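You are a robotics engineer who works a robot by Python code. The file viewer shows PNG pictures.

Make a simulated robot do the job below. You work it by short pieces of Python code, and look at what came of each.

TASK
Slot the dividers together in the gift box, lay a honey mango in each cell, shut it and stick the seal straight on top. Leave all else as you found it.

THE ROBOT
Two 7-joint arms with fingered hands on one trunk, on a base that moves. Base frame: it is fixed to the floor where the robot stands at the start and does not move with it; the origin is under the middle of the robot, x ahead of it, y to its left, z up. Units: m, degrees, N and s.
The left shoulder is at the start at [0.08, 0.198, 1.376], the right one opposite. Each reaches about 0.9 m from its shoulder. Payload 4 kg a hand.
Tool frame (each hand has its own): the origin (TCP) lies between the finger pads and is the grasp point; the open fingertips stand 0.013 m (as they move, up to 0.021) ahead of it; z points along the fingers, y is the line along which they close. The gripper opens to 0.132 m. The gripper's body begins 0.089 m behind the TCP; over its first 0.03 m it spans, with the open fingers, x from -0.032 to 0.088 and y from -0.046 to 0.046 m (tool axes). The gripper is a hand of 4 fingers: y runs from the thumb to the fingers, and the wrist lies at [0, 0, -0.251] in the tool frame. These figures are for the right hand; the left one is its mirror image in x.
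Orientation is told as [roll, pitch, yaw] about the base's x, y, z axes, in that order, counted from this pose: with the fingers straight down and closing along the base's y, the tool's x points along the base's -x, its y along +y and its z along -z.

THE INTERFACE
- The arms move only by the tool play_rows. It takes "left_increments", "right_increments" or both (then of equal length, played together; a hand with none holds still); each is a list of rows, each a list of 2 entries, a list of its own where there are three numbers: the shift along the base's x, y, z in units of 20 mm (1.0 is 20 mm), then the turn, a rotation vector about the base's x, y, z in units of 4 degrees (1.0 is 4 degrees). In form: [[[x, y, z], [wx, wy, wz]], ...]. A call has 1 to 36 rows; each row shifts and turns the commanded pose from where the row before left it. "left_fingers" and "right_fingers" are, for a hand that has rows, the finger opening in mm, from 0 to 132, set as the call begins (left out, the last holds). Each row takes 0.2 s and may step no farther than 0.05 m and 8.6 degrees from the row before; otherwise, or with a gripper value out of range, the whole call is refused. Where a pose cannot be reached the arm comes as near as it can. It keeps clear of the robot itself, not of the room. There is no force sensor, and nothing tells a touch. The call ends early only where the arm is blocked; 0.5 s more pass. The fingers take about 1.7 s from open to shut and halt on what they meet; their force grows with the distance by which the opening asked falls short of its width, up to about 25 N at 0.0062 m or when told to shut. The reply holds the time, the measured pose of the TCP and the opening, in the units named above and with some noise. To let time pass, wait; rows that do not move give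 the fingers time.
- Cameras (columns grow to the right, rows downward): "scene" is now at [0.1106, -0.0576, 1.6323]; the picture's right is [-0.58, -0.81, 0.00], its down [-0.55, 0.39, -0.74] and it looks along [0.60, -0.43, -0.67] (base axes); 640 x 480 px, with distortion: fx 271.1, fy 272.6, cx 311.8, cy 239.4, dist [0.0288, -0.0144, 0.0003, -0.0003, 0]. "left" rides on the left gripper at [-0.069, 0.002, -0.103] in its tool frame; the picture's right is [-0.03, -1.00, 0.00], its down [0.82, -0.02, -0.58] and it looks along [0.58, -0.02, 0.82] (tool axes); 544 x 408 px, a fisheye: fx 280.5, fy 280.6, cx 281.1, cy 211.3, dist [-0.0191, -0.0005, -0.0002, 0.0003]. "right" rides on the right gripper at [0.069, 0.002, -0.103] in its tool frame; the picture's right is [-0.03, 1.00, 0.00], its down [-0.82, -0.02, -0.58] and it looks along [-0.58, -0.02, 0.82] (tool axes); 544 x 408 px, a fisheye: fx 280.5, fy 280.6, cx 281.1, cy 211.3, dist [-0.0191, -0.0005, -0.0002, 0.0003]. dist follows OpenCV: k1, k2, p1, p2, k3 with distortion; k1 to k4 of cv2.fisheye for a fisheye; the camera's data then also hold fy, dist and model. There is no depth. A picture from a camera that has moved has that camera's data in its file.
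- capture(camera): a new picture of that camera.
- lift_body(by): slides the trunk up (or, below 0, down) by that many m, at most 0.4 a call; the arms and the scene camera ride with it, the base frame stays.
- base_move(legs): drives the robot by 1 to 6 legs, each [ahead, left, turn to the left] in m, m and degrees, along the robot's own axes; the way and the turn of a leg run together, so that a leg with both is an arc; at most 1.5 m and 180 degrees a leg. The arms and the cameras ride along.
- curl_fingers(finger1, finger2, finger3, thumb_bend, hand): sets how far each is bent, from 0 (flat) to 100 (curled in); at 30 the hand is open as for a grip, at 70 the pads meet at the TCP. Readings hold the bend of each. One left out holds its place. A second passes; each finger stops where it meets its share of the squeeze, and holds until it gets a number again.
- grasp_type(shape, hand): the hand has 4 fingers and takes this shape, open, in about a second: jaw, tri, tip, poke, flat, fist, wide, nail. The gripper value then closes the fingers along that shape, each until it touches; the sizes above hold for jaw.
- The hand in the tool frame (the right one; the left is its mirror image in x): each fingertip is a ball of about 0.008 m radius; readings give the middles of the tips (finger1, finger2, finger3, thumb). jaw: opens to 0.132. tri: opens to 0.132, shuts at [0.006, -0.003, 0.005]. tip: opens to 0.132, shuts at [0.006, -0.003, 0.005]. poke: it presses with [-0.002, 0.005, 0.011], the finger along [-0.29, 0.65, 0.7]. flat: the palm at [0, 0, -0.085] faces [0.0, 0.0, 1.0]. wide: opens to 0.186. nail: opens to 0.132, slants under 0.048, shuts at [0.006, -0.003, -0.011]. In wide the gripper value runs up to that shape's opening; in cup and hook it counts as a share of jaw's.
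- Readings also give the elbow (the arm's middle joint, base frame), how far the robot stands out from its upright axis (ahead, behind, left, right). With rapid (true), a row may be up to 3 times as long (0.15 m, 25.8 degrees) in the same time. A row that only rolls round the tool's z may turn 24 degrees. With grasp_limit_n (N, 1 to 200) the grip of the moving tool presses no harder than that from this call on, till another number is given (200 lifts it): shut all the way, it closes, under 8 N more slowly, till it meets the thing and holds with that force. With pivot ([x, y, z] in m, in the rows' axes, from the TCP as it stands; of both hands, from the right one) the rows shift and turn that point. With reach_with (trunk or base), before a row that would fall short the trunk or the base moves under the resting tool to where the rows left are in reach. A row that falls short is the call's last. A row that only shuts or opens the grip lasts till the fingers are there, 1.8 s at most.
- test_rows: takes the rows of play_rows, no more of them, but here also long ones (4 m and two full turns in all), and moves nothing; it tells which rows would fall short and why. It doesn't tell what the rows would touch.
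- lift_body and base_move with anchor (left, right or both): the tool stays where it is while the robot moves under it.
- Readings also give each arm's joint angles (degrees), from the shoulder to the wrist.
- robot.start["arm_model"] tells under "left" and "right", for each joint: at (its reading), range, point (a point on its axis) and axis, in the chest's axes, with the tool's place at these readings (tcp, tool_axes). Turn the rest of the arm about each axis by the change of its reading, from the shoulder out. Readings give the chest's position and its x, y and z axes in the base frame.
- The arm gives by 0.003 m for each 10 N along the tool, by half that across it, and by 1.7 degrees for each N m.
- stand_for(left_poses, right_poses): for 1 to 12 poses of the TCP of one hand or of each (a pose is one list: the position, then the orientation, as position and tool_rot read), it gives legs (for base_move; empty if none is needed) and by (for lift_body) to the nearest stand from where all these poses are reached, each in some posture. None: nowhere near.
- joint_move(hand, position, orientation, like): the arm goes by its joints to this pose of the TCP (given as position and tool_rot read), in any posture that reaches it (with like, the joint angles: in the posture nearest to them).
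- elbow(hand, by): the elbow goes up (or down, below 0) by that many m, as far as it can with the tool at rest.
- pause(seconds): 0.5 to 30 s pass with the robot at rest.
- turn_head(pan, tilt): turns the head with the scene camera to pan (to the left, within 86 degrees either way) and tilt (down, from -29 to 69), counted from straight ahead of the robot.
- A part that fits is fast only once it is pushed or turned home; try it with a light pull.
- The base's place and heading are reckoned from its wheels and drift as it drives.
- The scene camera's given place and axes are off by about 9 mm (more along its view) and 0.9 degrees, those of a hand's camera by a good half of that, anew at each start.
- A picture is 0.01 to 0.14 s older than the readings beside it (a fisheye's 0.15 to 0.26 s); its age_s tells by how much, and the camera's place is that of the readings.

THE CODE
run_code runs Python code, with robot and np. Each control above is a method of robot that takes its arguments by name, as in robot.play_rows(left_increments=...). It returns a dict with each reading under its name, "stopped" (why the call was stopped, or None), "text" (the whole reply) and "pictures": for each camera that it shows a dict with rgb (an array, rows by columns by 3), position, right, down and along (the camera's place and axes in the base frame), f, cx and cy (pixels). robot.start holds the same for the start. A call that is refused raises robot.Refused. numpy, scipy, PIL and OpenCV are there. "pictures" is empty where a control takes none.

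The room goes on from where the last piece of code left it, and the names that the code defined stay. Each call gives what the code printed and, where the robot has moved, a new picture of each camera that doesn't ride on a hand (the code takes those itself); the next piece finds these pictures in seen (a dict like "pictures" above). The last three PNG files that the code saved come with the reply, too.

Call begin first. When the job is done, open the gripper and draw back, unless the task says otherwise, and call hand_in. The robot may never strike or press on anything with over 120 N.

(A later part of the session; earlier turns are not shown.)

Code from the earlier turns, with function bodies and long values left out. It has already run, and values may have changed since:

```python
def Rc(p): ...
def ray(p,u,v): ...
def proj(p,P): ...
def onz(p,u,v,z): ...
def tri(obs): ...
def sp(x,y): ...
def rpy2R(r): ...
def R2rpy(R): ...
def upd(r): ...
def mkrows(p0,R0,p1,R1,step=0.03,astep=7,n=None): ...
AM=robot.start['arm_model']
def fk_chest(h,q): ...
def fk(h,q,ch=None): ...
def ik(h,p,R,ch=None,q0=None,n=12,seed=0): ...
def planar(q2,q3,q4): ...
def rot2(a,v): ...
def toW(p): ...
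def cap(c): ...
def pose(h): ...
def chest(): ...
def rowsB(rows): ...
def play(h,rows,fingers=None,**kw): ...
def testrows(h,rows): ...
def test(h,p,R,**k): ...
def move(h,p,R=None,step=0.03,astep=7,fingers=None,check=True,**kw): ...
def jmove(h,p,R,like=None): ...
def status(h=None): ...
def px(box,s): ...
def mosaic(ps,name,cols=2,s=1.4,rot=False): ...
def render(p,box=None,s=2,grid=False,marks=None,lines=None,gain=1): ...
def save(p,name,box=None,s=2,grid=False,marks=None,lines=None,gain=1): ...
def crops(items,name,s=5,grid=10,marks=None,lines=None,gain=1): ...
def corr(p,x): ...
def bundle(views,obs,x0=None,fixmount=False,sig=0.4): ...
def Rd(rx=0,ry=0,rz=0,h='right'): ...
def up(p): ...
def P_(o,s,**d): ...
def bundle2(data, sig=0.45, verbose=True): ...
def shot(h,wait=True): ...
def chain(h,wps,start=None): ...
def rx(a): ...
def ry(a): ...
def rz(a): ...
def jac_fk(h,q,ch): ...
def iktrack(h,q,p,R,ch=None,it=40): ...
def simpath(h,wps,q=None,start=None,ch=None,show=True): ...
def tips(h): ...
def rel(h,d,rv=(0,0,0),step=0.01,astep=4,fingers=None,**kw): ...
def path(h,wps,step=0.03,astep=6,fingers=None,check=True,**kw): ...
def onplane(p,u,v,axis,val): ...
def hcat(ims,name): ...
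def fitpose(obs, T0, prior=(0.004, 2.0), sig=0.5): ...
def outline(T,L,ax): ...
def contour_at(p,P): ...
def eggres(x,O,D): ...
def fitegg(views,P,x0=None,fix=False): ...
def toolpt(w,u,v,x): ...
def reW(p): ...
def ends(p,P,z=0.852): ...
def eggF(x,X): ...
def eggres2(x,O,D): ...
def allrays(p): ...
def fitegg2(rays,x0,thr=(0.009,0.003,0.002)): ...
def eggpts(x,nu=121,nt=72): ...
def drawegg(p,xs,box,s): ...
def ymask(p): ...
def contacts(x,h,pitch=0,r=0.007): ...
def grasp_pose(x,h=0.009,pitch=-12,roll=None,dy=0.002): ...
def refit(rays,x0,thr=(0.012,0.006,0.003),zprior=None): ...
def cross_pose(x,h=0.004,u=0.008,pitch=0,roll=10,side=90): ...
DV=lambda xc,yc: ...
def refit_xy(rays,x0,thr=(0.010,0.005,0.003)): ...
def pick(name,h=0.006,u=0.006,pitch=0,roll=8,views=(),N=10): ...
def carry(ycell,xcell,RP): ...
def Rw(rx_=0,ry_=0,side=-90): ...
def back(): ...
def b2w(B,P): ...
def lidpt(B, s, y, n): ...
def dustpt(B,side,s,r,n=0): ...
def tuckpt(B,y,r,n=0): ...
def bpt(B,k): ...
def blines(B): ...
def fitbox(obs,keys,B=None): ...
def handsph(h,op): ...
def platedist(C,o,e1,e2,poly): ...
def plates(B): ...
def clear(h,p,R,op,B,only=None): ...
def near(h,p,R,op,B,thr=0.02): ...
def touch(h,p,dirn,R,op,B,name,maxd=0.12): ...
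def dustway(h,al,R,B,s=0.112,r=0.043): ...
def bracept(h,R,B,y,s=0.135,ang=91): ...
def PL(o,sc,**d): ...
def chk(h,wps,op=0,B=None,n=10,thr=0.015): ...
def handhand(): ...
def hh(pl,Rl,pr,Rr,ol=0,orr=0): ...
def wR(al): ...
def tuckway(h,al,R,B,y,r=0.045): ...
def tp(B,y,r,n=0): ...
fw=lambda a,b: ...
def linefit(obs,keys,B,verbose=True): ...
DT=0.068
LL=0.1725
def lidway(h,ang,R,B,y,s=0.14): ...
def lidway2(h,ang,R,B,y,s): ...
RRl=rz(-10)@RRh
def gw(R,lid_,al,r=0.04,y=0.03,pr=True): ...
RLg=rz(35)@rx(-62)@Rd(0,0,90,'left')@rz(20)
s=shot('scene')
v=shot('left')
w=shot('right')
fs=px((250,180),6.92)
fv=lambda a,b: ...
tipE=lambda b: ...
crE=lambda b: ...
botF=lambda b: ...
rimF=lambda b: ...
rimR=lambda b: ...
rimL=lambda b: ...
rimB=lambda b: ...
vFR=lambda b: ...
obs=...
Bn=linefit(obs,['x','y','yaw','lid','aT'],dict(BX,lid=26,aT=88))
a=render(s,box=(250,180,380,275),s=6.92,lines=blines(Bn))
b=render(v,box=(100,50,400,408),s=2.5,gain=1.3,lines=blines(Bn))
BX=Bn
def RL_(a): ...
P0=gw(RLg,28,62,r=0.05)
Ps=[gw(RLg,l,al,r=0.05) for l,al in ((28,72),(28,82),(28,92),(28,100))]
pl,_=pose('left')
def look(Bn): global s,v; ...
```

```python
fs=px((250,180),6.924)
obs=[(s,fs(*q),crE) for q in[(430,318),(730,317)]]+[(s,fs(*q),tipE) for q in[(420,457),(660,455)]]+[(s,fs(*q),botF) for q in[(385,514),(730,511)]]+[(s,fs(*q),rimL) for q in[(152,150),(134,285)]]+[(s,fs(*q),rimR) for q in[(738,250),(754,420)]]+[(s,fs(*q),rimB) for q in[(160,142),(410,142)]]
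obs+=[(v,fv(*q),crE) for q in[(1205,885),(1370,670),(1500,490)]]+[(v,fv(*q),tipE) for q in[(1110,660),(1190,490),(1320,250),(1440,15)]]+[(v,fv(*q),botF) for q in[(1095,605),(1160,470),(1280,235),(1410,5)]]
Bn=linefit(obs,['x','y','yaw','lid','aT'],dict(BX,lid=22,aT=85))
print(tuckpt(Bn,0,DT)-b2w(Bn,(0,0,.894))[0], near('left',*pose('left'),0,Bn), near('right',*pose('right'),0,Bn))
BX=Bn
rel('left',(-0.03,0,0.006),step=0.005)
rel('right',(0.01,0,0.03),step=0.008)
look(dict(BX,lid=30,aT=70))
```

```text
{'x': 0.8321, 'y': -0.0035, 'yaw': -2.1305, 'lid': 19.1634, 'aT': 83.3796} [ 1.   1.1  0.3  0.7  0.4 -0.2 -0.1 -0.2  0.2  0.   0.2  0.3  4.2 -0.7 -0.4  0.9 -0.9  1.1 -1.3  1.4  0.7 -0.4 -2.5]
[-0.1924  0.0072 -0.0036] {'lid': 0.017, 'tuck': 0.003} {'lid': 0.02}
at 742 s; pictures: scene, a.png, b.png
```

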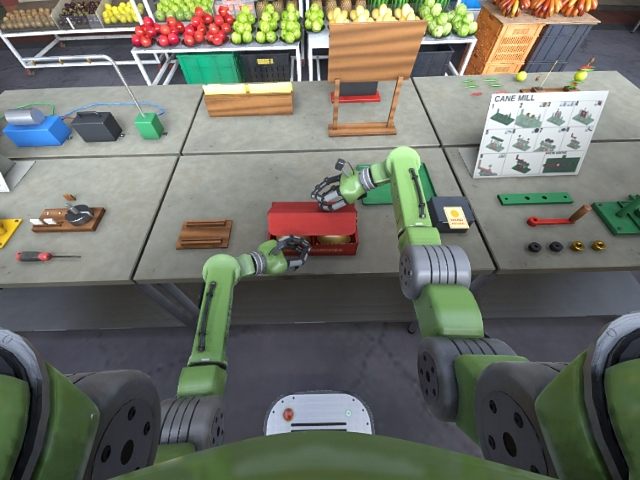

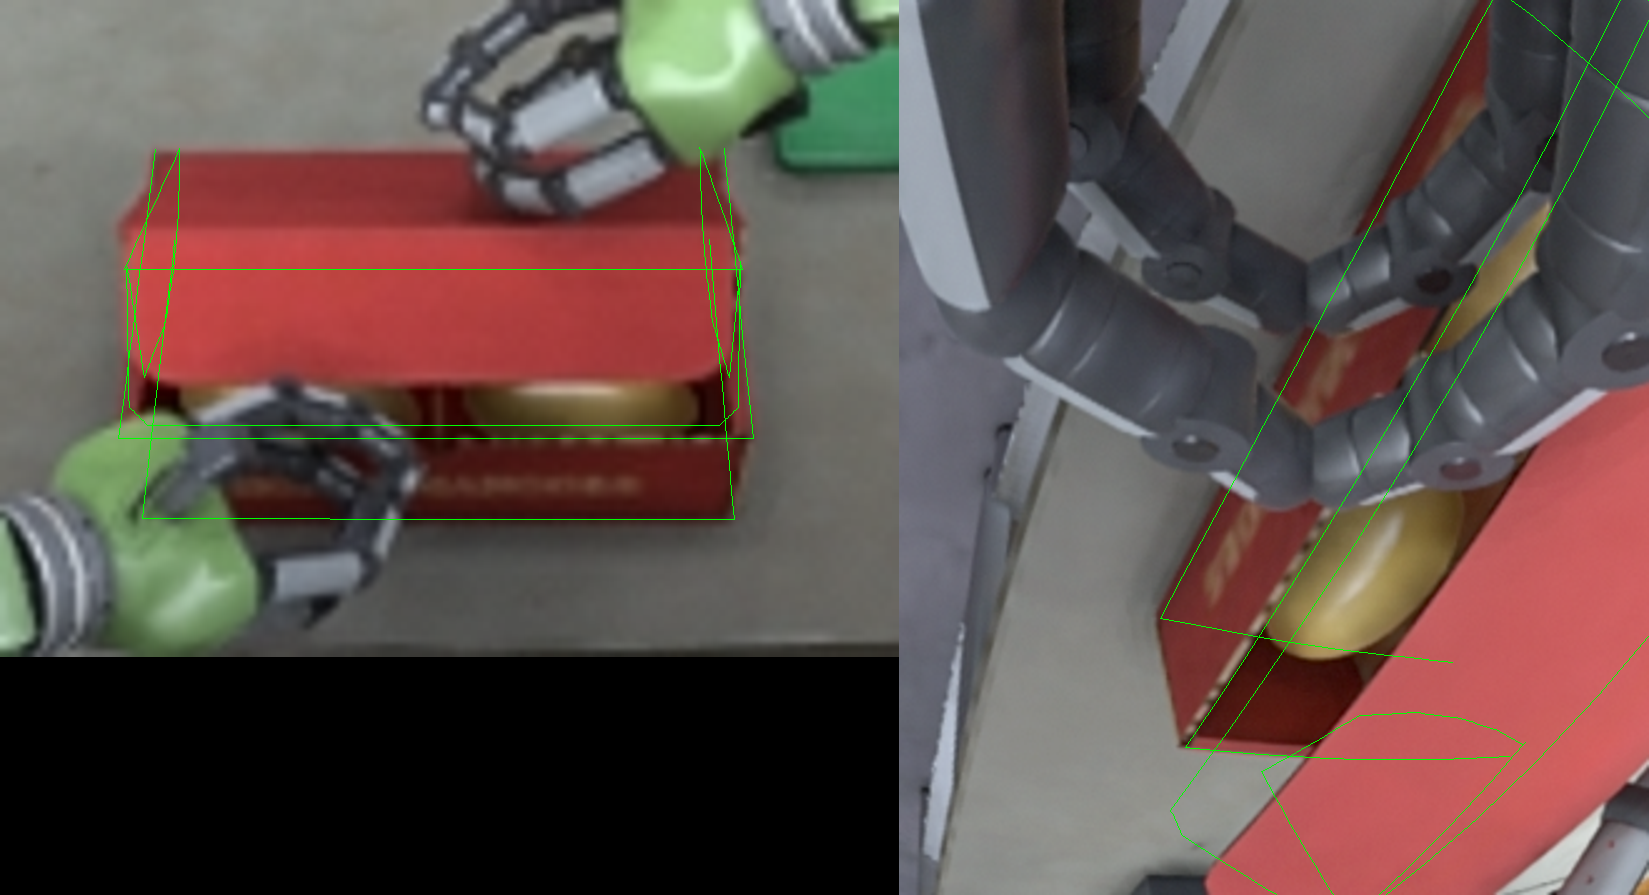

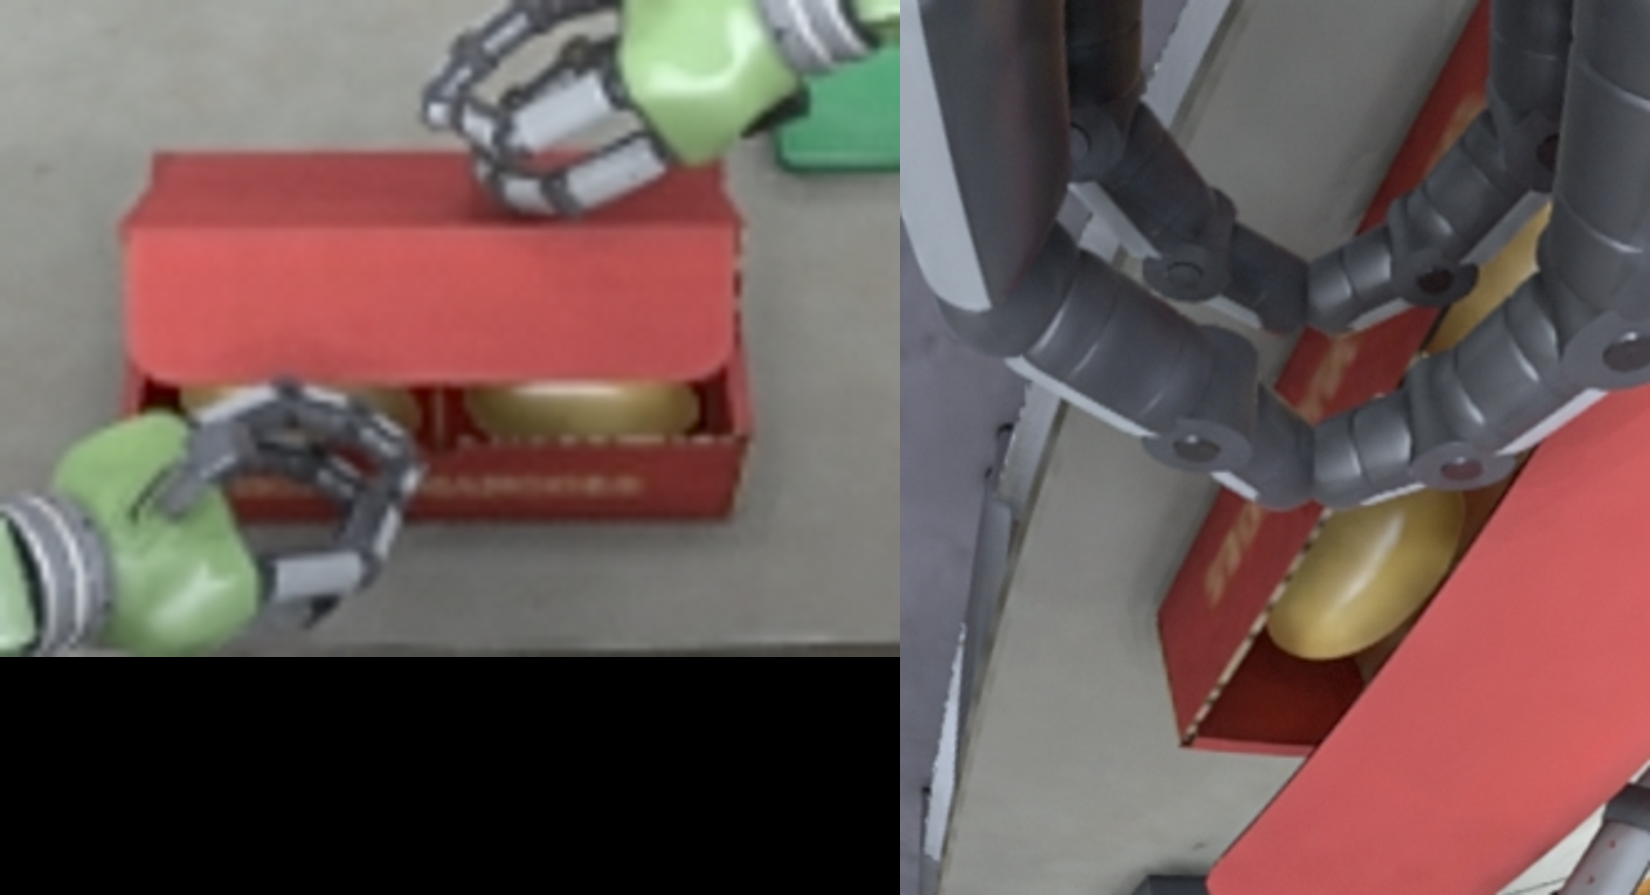

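```python
path('left',[((0.60,0.10,0.945),RLg),((0.62,0.23,0.95),RLg)],step=0.015); status('left')
path('right',[((0.745,-0.02,1.04),RRl),((0.77,-0.04,1.09),RRl)],step=0.008); status('right')
r=upd(robot.base_move(legs=[[0.11,0,0]])); print(r['stopped'],chest()[0]); status('left'); status('right')
s=shot('scene'); v=shot('left')
Bn=dict(BX,lid=48,aT=70)
a=render(s,box=(220,170,420,320),s=4.5,lines=blines(Bn)); b=render(v,s=1.65,gain=1.3,lines=blines(Bn))
hcat([a,b],'a.png')
a=render(s,box=(220,170,420,320),s=4.5); b=render(v,s=1.65,gain=1.3)
hcat([a,b],'b.png')
```

```text
left [0.6205 0.2303 0.9499] [ 32.7 -56.1 -92.7] w 0.0 q [32.5, -19.7, 67.2, 40.5, 94.8, -104.1, 12.2] t 745.5
right [ 0.7699 -0.0398  1.0911] [ -0.   54.9 -99.9] w 0.0 q [4.3, 37.8, 43.0, 15.5, 89.4, -108.6, 42.9] t 749.0
None [0.1859 0.0043 1.3645]
left [0.7311 0.2285 0.9507] [ 32.7 -55.9 -92.6] w 0.0 q [32.6, -19.9, 67.7, 39.6, 94.8, -103.9, 11.6] t 751.0
right [ 0.8801 -0.0397  1.0924] [ -0.1  54.9 -99.9] w 0.0 q [4.3, 37.7, 43.3, 15.6, 89.5, -108.7, 43.0] t 751.0
at 752 s; pictures: scene, a.png, b.png
```

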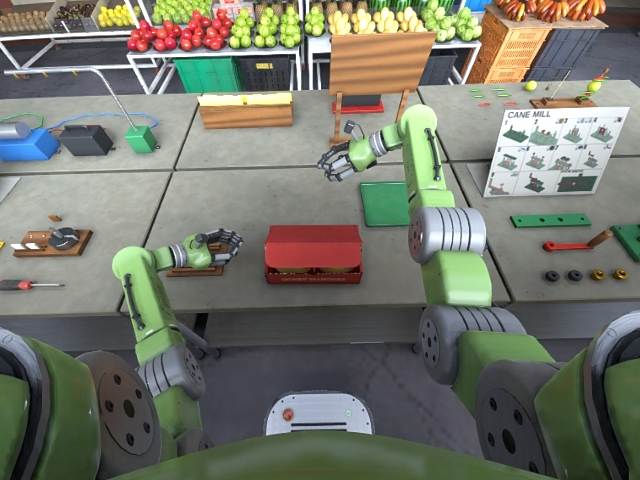

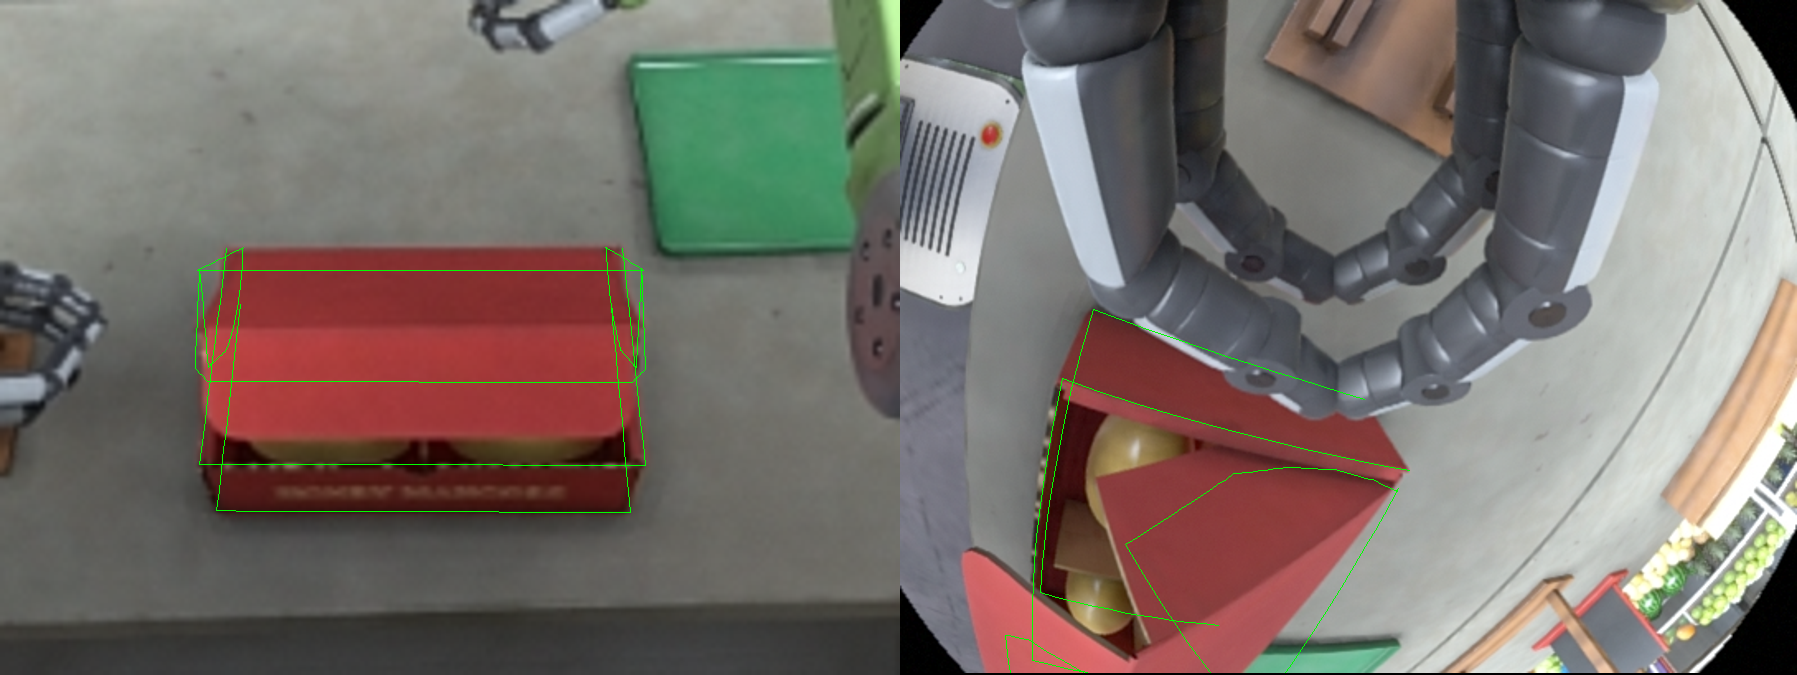

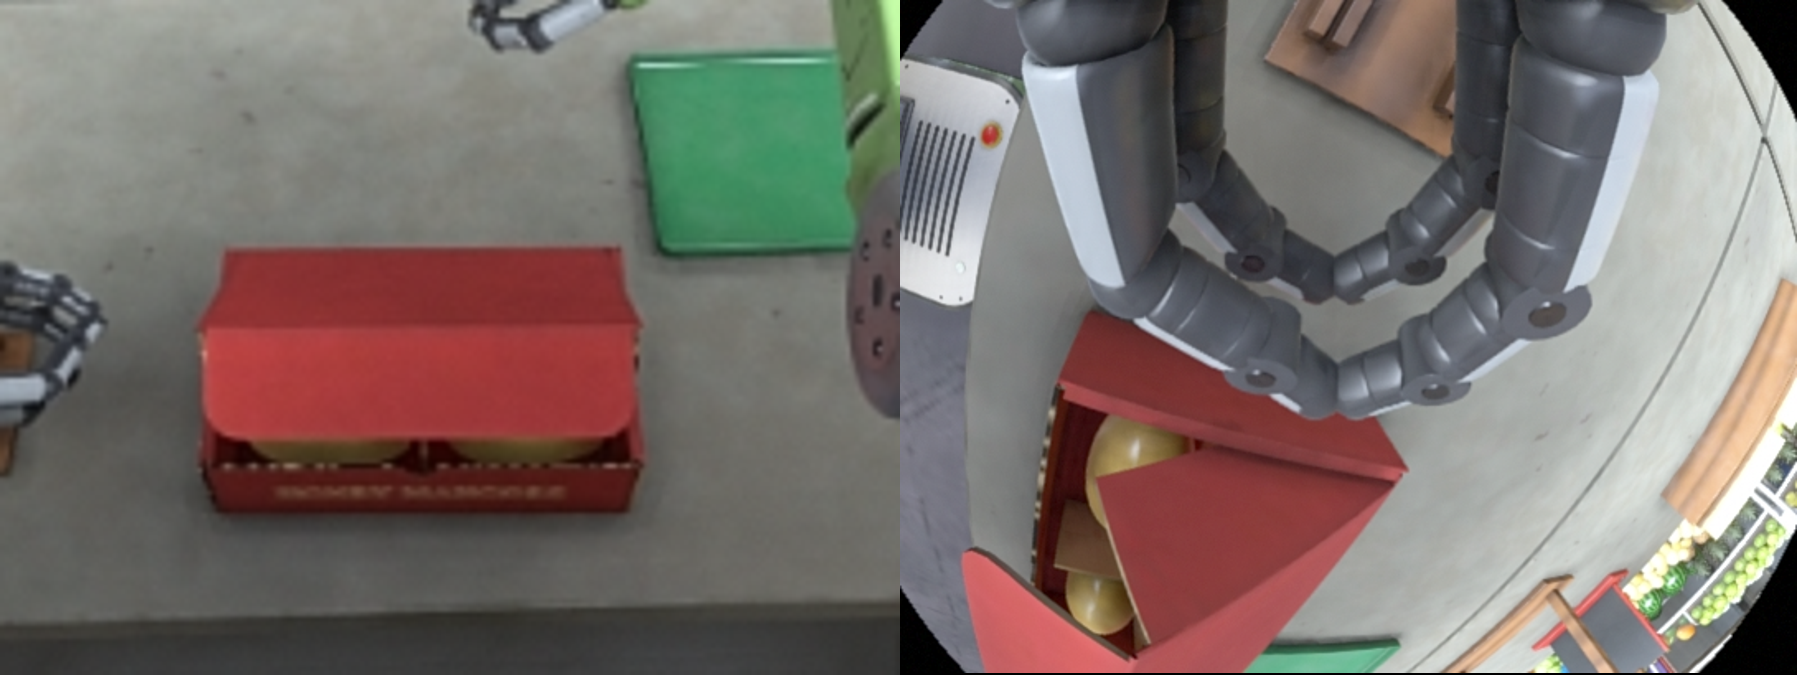

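```python
fs=px((220,170),4.5); fv=lambda a,b:px((0,0),1.65)(a-900,b)
obs=[(s,fs(*q),crE) for q in[(210,327),(630,327)]]+[(s,fs(*q),tipE) for q in[(250,440),(600,440)]]+[(s,fs(*q),botF) for q in[(222,512),(625,512)]]+[(s,fs(*q),rimL) for q in[(226,250),(200,460)]]+[(s,fs(*q),rimR) for q in[(622,250),(644,460)]]+[(s,fs(*q),rimB) for q in[(240,247),(610,247)]]
obs+=[(v,fv(*q),crE) for q in[(1133,659)]]+[(v,fv(*q),tipE) for q in[(963,572),(978,660)]]+[(v,fv(*q),rimL) for q in[(1062,380),(1405,470)]]+[(v,fv(*q),rimF) for q in[(1057,385),(1032,580)]]+[(v,fv(*q),rimB) for q in[(1408,470)]]
BX=linefit(obs,['x','y','yaw','lid','aT'],dict(BX,lid=35,aT=70))
_pl0=plates
def plates(B):
    P=_pl0(B);ex,ey,ez=rz(B['yaw']).T
    P['wB']=(b2w(B,(0,0,.821))[0],ey,ez,[(-.147,0),(.147,0),(.147,.073),(-.147,.073)]);return P
def contact(h,P,R,B,name,op=0):
    S=handsph(h,op);C=S[:,:3]@R.T+P;d=platedist(C,*plates(B)[name])-S[:,3];i=d.argmin();return (S[i,:3]*1000).round(),C[i].round(3)
for t,f,yw in ((30,15,0),(20,20,0),(35,20,0),(25,25,0),(25,30,0)):
    R=ry(-f)@rx(t)@Rd(0,0,-90)
    P=touch('right',b2w(BX,(0,-0.01,0.872))[0],np.array([1,0,0.]),R,0,BX,'wB')
    q,e,m=simpath('right',[(P+[0.01,0,0.1],R),(P,R)],show=False)
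    print(t,f,P.round(3),near('right',P,R,0,BX),contact('right',P,R,BX,'wB'),q.round(0),round(e,4),round(m))
for t,f in ((30,15),(20,20),(35,20),(25,25),(25,30)):
    R=ry(-f)@rx(t)@Rd(0,0,180)
    P=touch('right',b2w(BX,(0,-0.01,0.872))[0],np.array([1,0,0.]),R,0,BX,'wB')
    q,e,m=simpath('right',[(P+[0.01,0,0.1],ry(-f)@rx(t)@Rd(0,0,-135)),(P,R)],show=False)
    print(t,f,P.round(3),near('right',P,R,0,BX),contact('right',P,R,BX,'wB'),q.round(0),round(e,4),round(m))
```

```text
{'x': 0.8313, 'y': -0.0035, 'yaw': -1.9157, 'lid': 36.1547, 'aT': 64.1013} [ 0.2 -0.   0.1  0.1 -0.  -0.2 -0.  -0.1 -0.2 -0.3 -0.5 -0.2 -0.2  0.6 -1.   0.1  0.1  0.3 -0.1 -0.2]
30 15 [ 0.884 -0.013  0.872] {'lid': -0.001, 'wB': -0.0} (array([ 18., -35., -34.]), array([ 0.84 , -0.015,  0.9  ])) [ -6.  46.   6.  28.  53. -77.  13.] 0.0 24
20 20 [ 0.89  -0.013  0.872] {'lid': -0.001, 'wB': -0.001} (array([ 18., -37., -40.]), array([ 0.84, -0.01,  0.9 ])) [-10.  36.  17.  32.  39. -75.  22.] 0.0 25
35 20 [ 0.89  -0.013  0.872] {'lid': -0.001, 'wB': -0.001} (array([ 18., -37., -40.]), array([ 0.84 , -0.022,  0.9  ])) [ -4.  44.   7.  28.  59. -73.   4.] 0.0 25
25 25 [ 0.894 -0.013  0.872] {'lid': -0.001, 'wB': -0.001} (array([ 18., -37., -40.]), array([ 0.842, -0.014,  0.896])) [ -8.  32.  19.  34.  45. -70.  13.] 0.0 27
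25 30 [ 0.897 -0.013  0.872] {'lid': -0.001, 'wB': -0.001} (array([ 18., -35., -48.]), array([ 0.841, -0.017,  0.898])) [ -8.  27.  22.  37.  43. -65.  10.] 0.0 28
30 15 [ 0.867 -0.013  0.872] {'lid': -0.0, 'wB': -0.0} (array([-18., -28., -17.]), array([0.842, 0.002, 0.895])) [ -6.  35.  20.  28.  54. -80. 106.] 0.0 22
20 20 [ 0.87  -0.013  0.872] {'lid': -0.001, 'wB': -0.001} (array([-18., -30., -23.]), array([0.842, 0.007, 0.896])) [-11.  26.  30.  30.  40. -76. 113.] 0.0 25
35 20 [ 0.87  -0.013  0.872] {'lid': -0.001, 'wB': -0.0} (array([-18., -30., -23.]), array([ 0.841, -0.002,  0.9  ])) [ -4.  31.  22.  28.  59. -76.  97.] 0.0 23
25 25 [ 0.874 -0.013  0.872] {'lid': -0.001, 'wB': -0.0} (array([-18., -32., -29.]), array([0.841, 0.004, 0.9  ])) [ -9.  22.  32.  31.  44. -70. 104.] 0.0 26
25 30 [ 0.878 -0.013  0.872] {'lid': -0.001, 'wB': -0.0} (array([-18., -35., -34.]), array([0.839, 0.003, 0.903])) [ -9.  18.  35.  32.  43. -64. 100.] 0.0 27
at 752 s; pictures: none, as the robot has not moved
```

```python
print(AM['left']['range'])
def gw2(R,lid_,al,r=0.04,y=0.0,pr=True):
    b=dict(BX,lid=lid_,aT=al)
    P,nn=tuckway('left',al,R,b,y,r=r)
    c,C=contact('left',P,R,b,'tuck');o,e1,e2=plates(b)['tuck'][:3]
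    tip=tuckpt(b,0,DT)-b2w(b,(0,0,.894))[0]
    if pr: print(lid_,al,P.round(3),nn,c,'r=%.3f y=%.3f'%((C-o)@e2,C[1]),'tip',tip.round(4))
    return P
for yw,t,ro in ((10,55,90),(10,55,60),(15,60,75),(10,45,75)):
    R=rz(yw)@rx(-t)@Rd(0,0,90,'left')@rz(ro);print(yw,t,ro)
    Ps=[gw2(R,*a,r=0.036) for a in ((36,64),(30,80),(27,104),(21,104),(18,102))]
    simpath('left',[((0.64,0.2,0.98),R)]+[(p,R) for p in Ps[::2]])
```

```text
[[-107.0, 107.0], [-66.0, 124.0], [-26.0, 95.0], [2.0, 147.0], [-164.0, 164.0], [-164.0, 164.0], [-172.0, 172.0]]
10 55 90
36 64 [0.646 0.003 1.006] {'lid': 0.019, 'tuck': -0.001} [ 18. -23.  -6.] r=0.030 y=0.024 tip [-0.1995  0.0067  0.0705]
30 80 [0.635 0.003 0.974] {'lid': 0.018, 'tuck': -0.0} [ 18. -23.  -6.] r=0.039 y=0.024 tip [-0.193   0.0065  0.0352]
27 104 [0.642 0.003 0.945] {'lid': 0.006, 'tuck': -0.001} [18. -7.  5.] r=0.040 y=0.006 tip [-0.1689  0.0056  0.0131]
21 104 [0.638 0.003 0.924] {'lid': 0.003, 'tuck': -0.0, 'wF': 0.006} [18.  7.  5.] r=0.031 y=-0.002 tip [-0.1692  0.0057 -0.0047]
18 102 [0.636 0.003 0.915] {'lid': 0.003, 'tuck': -0.0, 'wF': -0.002} [18.  7.  5.] r=0.031 y=-0.002 tip [-0.1711  0.0057 -0.0133]
   [0.64 0.2  0.98] [  31.  -20.   64.   55.  115. -147.  -35.] err 0.0000 marg 17
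   [0.6459 0.0027 1.006 ] [   1.  -26.   57.   77.   91. -114.  -32.] err 0.0000 marg 28
   [0.6423 0.0028 0.9445] [   1.  -24.   49.   75.   88. -107.  -43.] err 0.0000 marg 42
   [0.6357 0.0031 0.9154] [   1.  -23.   45.   74.   86. -103.  -48.] err 0.0000 marg 43
10 55 60
36 64 [0.647 0.003 1.004] {'lid': 0.015, 'tuck': -0.0} [ 18. -23.  -6.] r=0.046 y=0.025 tip [-0.1995  0.0067  0.0705]
30 80 [0.638 0.003 0.971] {'lid': 0.007, 'tuck': -0.001} [18. -7.  5.] r=0.041 y=0.010 tip [-0.193   0.0065  0.0352]
27 104 [0.637 0.003 0.946] {'lid': 0.001, 'tuck': -0.001} [18. 23. -6.] r=0.018 y=0.006 tip [-0.1689  0.0056  0.0131]
21 104 [0.631 0.003 0.925] {'lid': -0.001, 'tuck': -0.001, 'wF': 0.012} [ 18.  32. -29.] r=0.001 y=0.021 tip [-0.1692  0.0057 -0.0047]
18 102 [0.628 0.003 0.916] {'lid': -0.0, 'tuck': -0.0, 'wF': 0.008} [ 18.  32. -29.] r=0.001 y=0.021 tip [-0.1711  0.0057 -0.0133]
   [0.64 0.2  0.98] [  31.  -21.   68.   51.  113. -145.   -8.] err 0.0000 marg 19
   [0.6469 0.0027 1.0042] [   1.  -27.   60.   74.   91. -113.   -4.] err 0.0000 marg 29
   [0.6374 0.003  0.9457] [   1.  -26.   52.   74.   88. -106.  -14.] err 0.0000 marg 40
   [0.6278 0.0033 0.9163] [   1.  -26.   48.   74.   86. -103.  -19.] err 0.0000 marg 40
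15 60 75
36 64 [0.646 0.003 1.006] {'lid': 0.018, 'tuck': -0.001} [ 18. -23.  -6.] r=0.041 y=0.024 tip [-0.1995  0.0067  0.0705]
30 80 [0.637 0.003 0.972] {'lid': 0.012, 'tuck': -0.001} [18. -7.  5.] r=0.036 y=0.008 tip [-0.193   0.0065  0.0352]
27 104 [0.641 0.003 0.945] {'lid': 0.003, 'tuck': -0.0} [18. 23. -6.] r=0.013 y=0.005 tip [-0.1689  0.0056  0.0131]
21 104 [0.635 0.003 0.925] {'lid': 0.002, 'tuck': -0.0, 'wF': 0.007} [18. 23. -6.] r=0.015 y=0.006 tip [-0.1692  0.0057 -0.0047]
18 102 [0.633 0.003 0.916] {'lid': 0.002, 'tuck': -0.001, 'wF': 0.003} [18. 23. -6.] r=0.015 y=0.006 tip [-0.1711  0.0057 -0.0133]
   [0.64 0.2  0.98] [  34.  -22.   64.   56.  115. -140.  -24.] err 0.0000 marg 24
   [0.6459 0.0027 1.006 ] [   2.  -31.   57.   79.   91. -105.  -22.] err 0.0000 marg 33
   [0.6413 0.0029 0.9448] [  2. -28.  49.  76.  89. -99. -32.] err 0.0000 marg 38
   [0.6327 0.0032 0.9157] [  3. -28.  45.  75.  88. -96. -37.] err 0.0000 marg 38
10 45 75
36 64 [0.648 0.003 1.002] {'lid': 0.015, 'tuck': -0.001} [ 18. -23.  -6.] r=0.037 y=0.028 tip [-0.1995  0.0067  0.0705]
30 80 [0.638 0.003 0.971] {'lid': 0.01, 'tuck': -0.001} [18. -7.  5.] r=0.036 y=0.010 tip [-0.193   0.0065  0.0352]
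27 104 [0.64  0.003 0.945] {'lid': 0.002, 'tuck': -0.001} [18. 23. -6.] r=0.014 y=-0.001 tip [-0.1689  0.0056  0.0131]
21 104 [0.634 0.003 0.925] {'lid': 0.0, 'tuck': -0.001, 'wF': 0.011} [18. 23. -6.] r=0.016 y=-0.001 tip [-0.1692  0.0057 -0.0047]
18 102 [0.631 0.003 0.916] {'lid': 0.001, 'tuck': -0.0, 'wF': 0.005} [18. 23. -6.] r=0.016 y=-0.001 tip [-0.1711  0.0057 -0.0133]
   [0.64 0.2  0.98] [  27.  -23.   69.   58.  105. -146.  -18.] err 0.0000 marg 18
   [0.6478 0.0027 1.0024] [  -4.  -24.   60.   77.   84. -119.   -9.] err 0.0000 marg 27
   [0.6403 0.0029 0.945 ] [  -4.  -24.   51.   78.   79. -111.  -18.] err 0.0000 marg 42
   [0.6307 0.0032 0.916 ] [  -4.  -24.   47.   78.   77. -107.  -23.] err 0.0000 marg 42
at 752 s; pictures: none, as the robot has not moved
```

```python
RLg=rz(10)@rx(-55)@Rd(0,0,90,'left')@rz(110)
S_=handsph('left',0); kd=np.argmin(np.linalg.norm(S_[:,:3]-[.018,-.023,-.006],axis=1))
def gp(lid_,al,r=0.04,y=0.02,pen=0.002,pr=True):
    b=dict(BX,lid=lid_,aT=al);P=tuckpt(b,y,r,0.009+0.0015-pen)-RLg@S_[kd,:3]
    tip=tuckpt(b,0,DT)-b2w(b,(0,0,.894))[0]
    if pr: print(lid_,al,P.round(3),near('left',P,RLg,0,b),contact('left',P,RLg,b,'tuck')[0],'tip',tip.round(4))
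    return P
for a in ((36,64),(31,78),(29,92),(28,103),(23,103),(20,103),(17,100)): gp(*a)
RRs=ry(-15)@rx(30)@Rd(0,0,-90)
Pb=touch('right',b2w(BX,(0,0.0,0.868))[0],np.array([1,0,0.]),RRs,0,BX,'wB'); print(Pb,contact('right',Pb,RRs,BX,'wB'))
wr=[((0.89,-0.01,1.0),RRs),(Pb+[0.010,0,0.0],RRs)]
print(chk('right',wr)); print(testrows('right',chain('right',wr)))
wl=[((0.66,0.22,0.99),RLg),((0.635,0.12,1.02),RLg),(gp(36,64,pen=-0.008,pr=False),RLg)]
print(chk('left',wl)); print(testrows('left',chain('left',wl)))
```

```text
36 64 [0.631 0.005 0.994] {'tuck': -0.002} [ 18. -23.  -6.] tip [-0.1995  0.0067  0.0705]
31 78 [0.629 0.005 0.97 ] {'tuck': -0.002} [ 18. -23.  -6.] tip [-0.1941  0.0065  0.0401]
29 92 [0.633 0.005 0.956] {'tuck': -0.002} [ 18. -23.  -6.] tip [-0.1816  0.0061  0.024 ]
28 103 [0.639 0.004 0.949] {'lid': 0.016, 'tuck': -0.002} [ 18. -23.  -6.] tip [-0.1698  0.0057  0.0163]
23 103 [0.636 0.004 0.934] {'lid': 0.013, 'tuck': -0.002} [ 18. -23.  -6.] tip [-0.1705  0.0057  0.0014]
20 103 [0.635 0.005 0.925] {'lid': 0.011, 'tuck': -0.002, 'wF': 0.012} [ 18. -23.  -6.] tip [-0.1703  0.0057 -0.0075]
17 100 [0.632 0.005 0.916] {'lid': 0.011, 'tuck': -0.002, 'wF': 0.004} [ 18. -23.  -6.] tip [-0.1732  0.0058 -0.0161]
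[ 0.8873 -0.0035  0.868 ] (array([ 18., -37., -40.]), array([ 0.84 , -0.008,  0.901]))
[{}, {'lid': 0.008, 'wB': 0.008}]
every row is in reach
[{}, {}, {'tuck': 0.008}]
every row is in reach
at 752 s; pictures: scene
```

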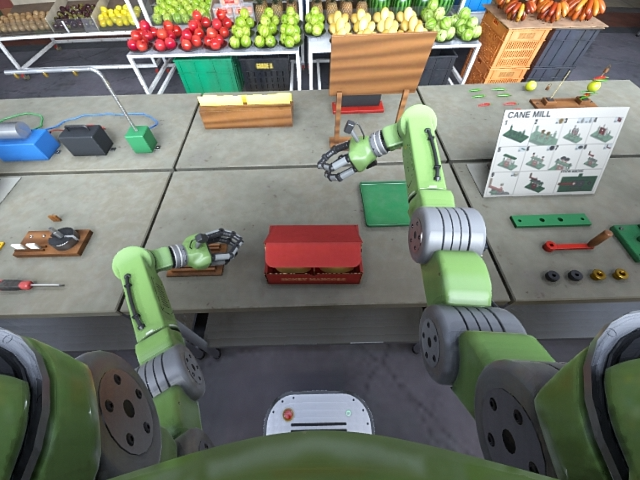

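```python
Pb=Pb+[0,0.012,0]
wr=[((0.89,0.0,1.0),RRs),(Pb+[0.010,0,0.0],RRs)]
path('right',wr,step=0.012,astep=4); status('right')
path('right',[(Pb+[-0.009,0,0],RRs)],step=0.003); status('right')
wl=[((0.66,0.22,0.99),RLg),((0.625,0.12,1.02),RLg),(gp(36,64,pen=-0.015,pr=False)+[-0.006,0,0],RLg)]
path('left',wl,step=0.012,astep=6); status('left')
def look(Bn,box=(245,200,385,305)):
    global s,v
    s=shot('scene'); v=shot('left')
    a=render(s,box=box,s=6.43,lines=blines(Bn)); b=render(v,s=1.65,gain=1.3,lines=blines(Bn))
    hcat([a,b],'a.png')
    a=render(s,box=box,s=6.43,gain=1.3); b=render(v,s=1.65,gain=1.3)
    hcat([a,b],'b.png')
look(dict(BX,x=BX['x']-0.008))
```

```text
right [0.8977 0.0066 0.8683] [ 17.3  28.9 -81.1] w 0.0 q [-7.9, 59.6, -4.0, 16.1, 52.2, -67.4, 6.6] t 756.7
right [0.8793 0.01   0.8685] [ 17.1  28.7 -81.9] w 0.0 q [-8.5, 41.1, 14.8, 24.2, 52.0, -75.7, 15.8] t 758.4
left [0.6158 0.0029 1.0089] [ 53.2  16.3 178.3] w 0.0 q [1.2, -36.2, 64.4, 80.2, 91.5, -113.9, -52.3] t 766.9
at 768 s; pictures: scene, a.png, b.png
```

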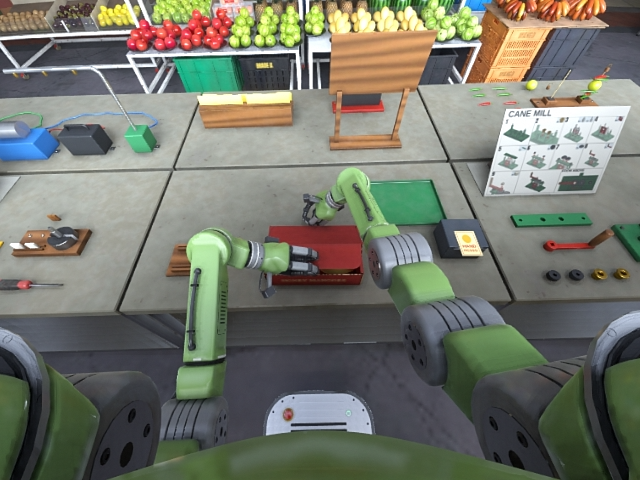

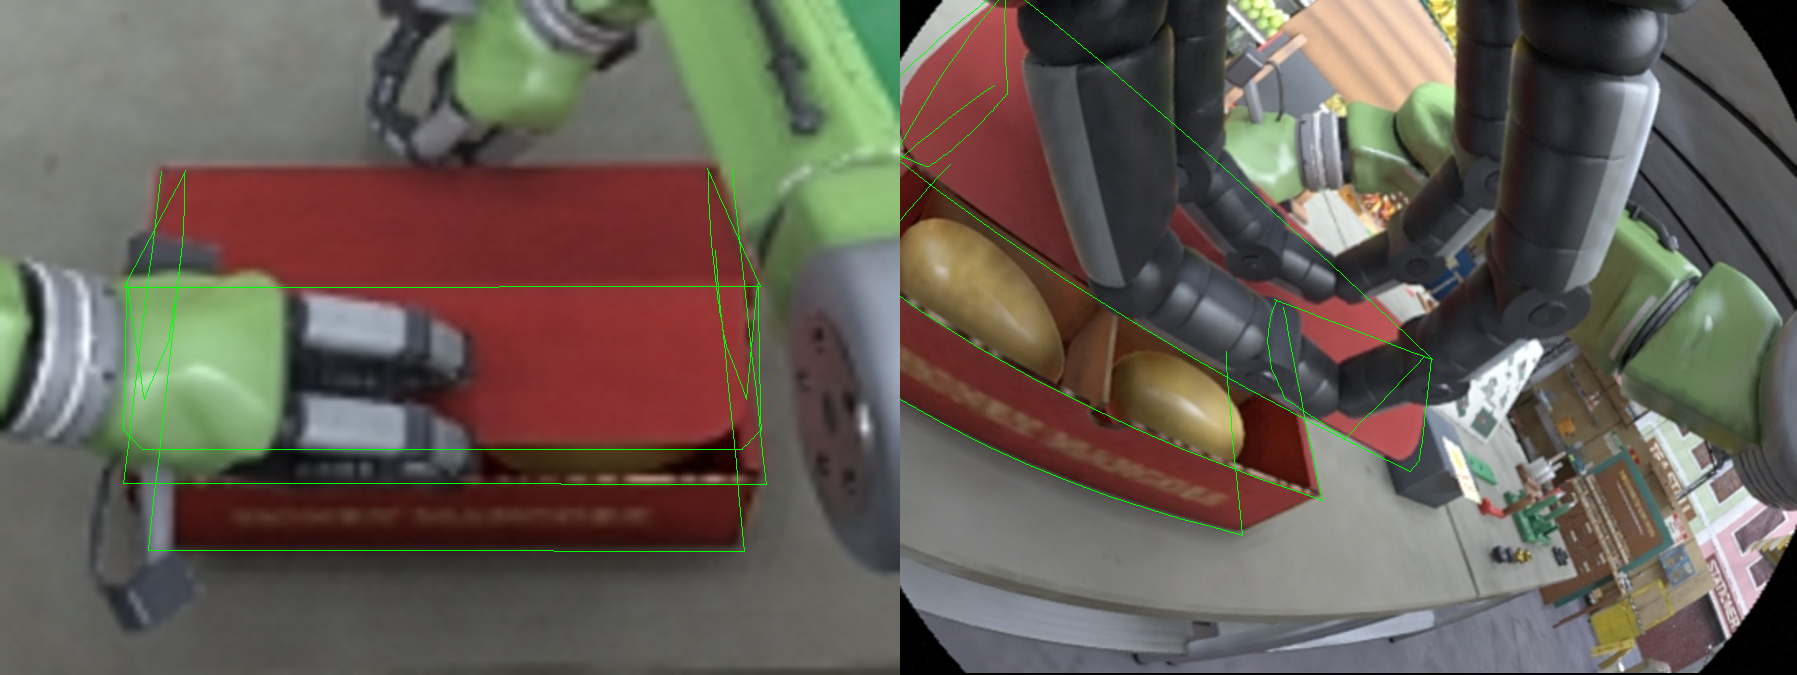

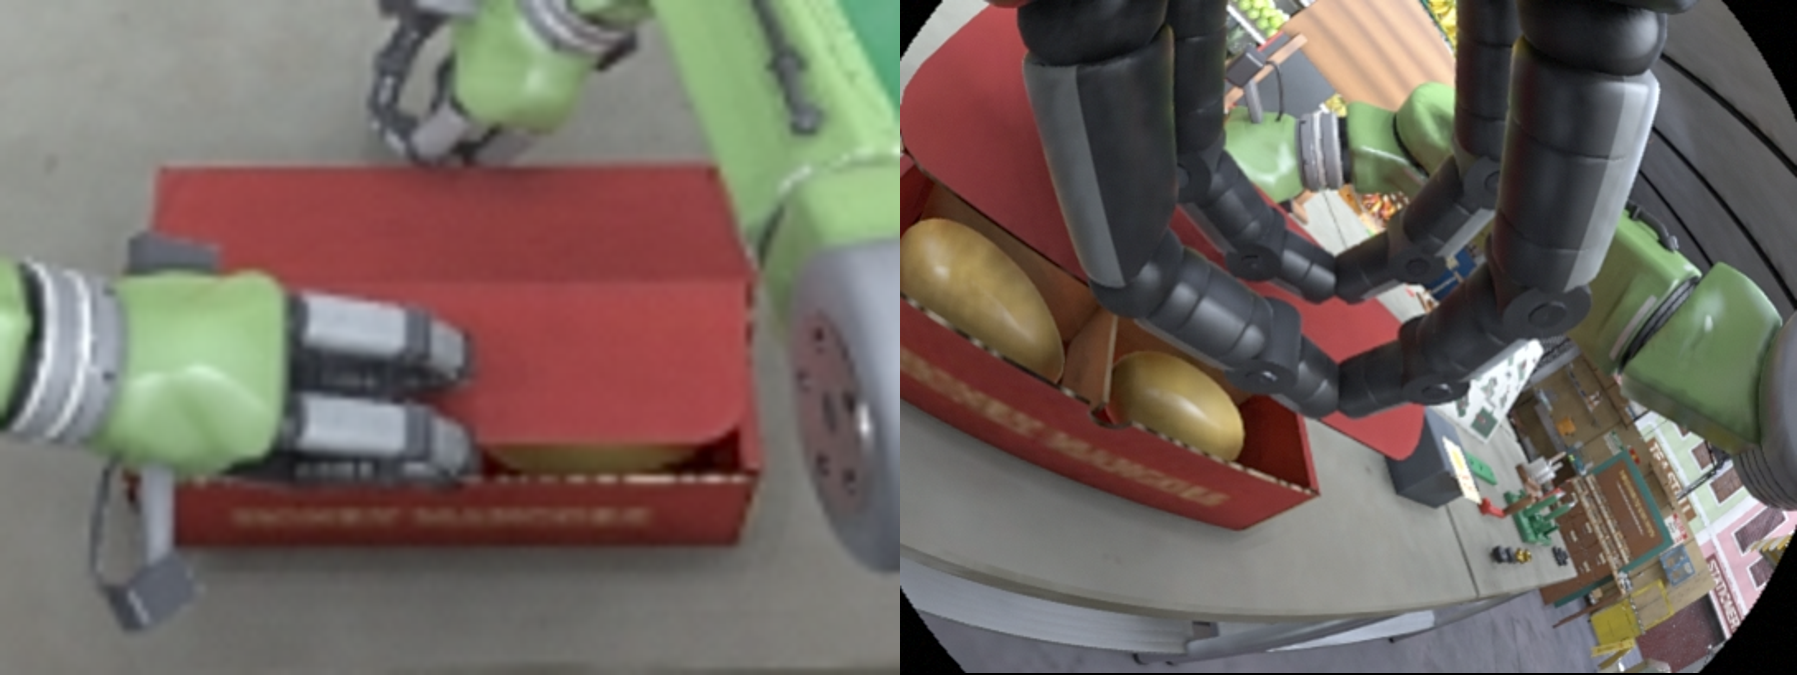

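```python
fs=px((245,200),6.43); fv=lambda a,b:px((0,0),1.65)(a-900,b)
obs=[(s,fs(*q),crE) for q in[(300,284),(735,282)]]+[(s,fs(*q),tipE) for q in[(490,445),(690,443)]]+[(s,fs(*q),botF) for q in[(180,547),(735,545)]]+[(s,fs(*q),rimL) for q in[(157,172)]]+[(s,fs(*q),rimR) for q in[(762,470)]]+[(s,fs(*q),rimB) for q in[(170,166),(700,165)]]
obs+=[(v,fv(*q),tipE) for q in[(940,186),(1085,283),(1385,451)]]+[(v,fv(*q),rimF) for q in[(905,300),(1040,380),(1310,494)]]+[(v,fv(*q),botF) for q in[(905,397),(1080,480),(1240,529)]]+[(v,fv(*q),vFR) for q in[(1280,512)]]
BX=linefit(obs,['x','y','yaw','lid','aT'],BX)
path('left',[(gp(*a),RLg) for a in ((36,64),(32.5,78),(31,90),(30,97))],step=0.003); status('left')
look(dict(BX,lid=30,aT=97))
```

```text
{'x': 0.8254, 'y': -0.0004, 'yaw': -1.2628, 'lid': 35.8289, 'aT': 61.0506} [ 0.2 -0.3  0.1  0.1 -0.3  0.1  0.3  0.  -0.7  0.2 -0.5  0.2  0.6  0.5  1.   1.8 -1.8 -0.8 -0.3  0.3]
36 64 [0.625 0.006 0.994] {'tuck': -0.002} [ 18. -23.  -6.] tip [-0.1995  0.0044  0.0705]
32.5 78 [0.624 0.006 0.974] {'tuck': -0.002} [ 18. -23.  -6.] tip [-0.1931  0.0043  0.0452]
31 90 [0.628 0.006 0.963] {'tuck': -0.002} [ 18. -23.  -6.] tip [-0.1828  0.004   0.0316]
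30 97 [0.631 0.006 0.957] {'lid': 0.019, 'tuck': -0.002} [ 18. -23.  -6.] tip [-0.1759  0.0039  0.0247]
left [0.629  0.0058 0.9581] [ 53.   16.2 177.9] w 0.0 q [1.8, -30.6, 57.1, 74.4, 88.8, -108.6, -61.6] t 772.2
at 773 s; pictures: scene, a.png, b.png
```

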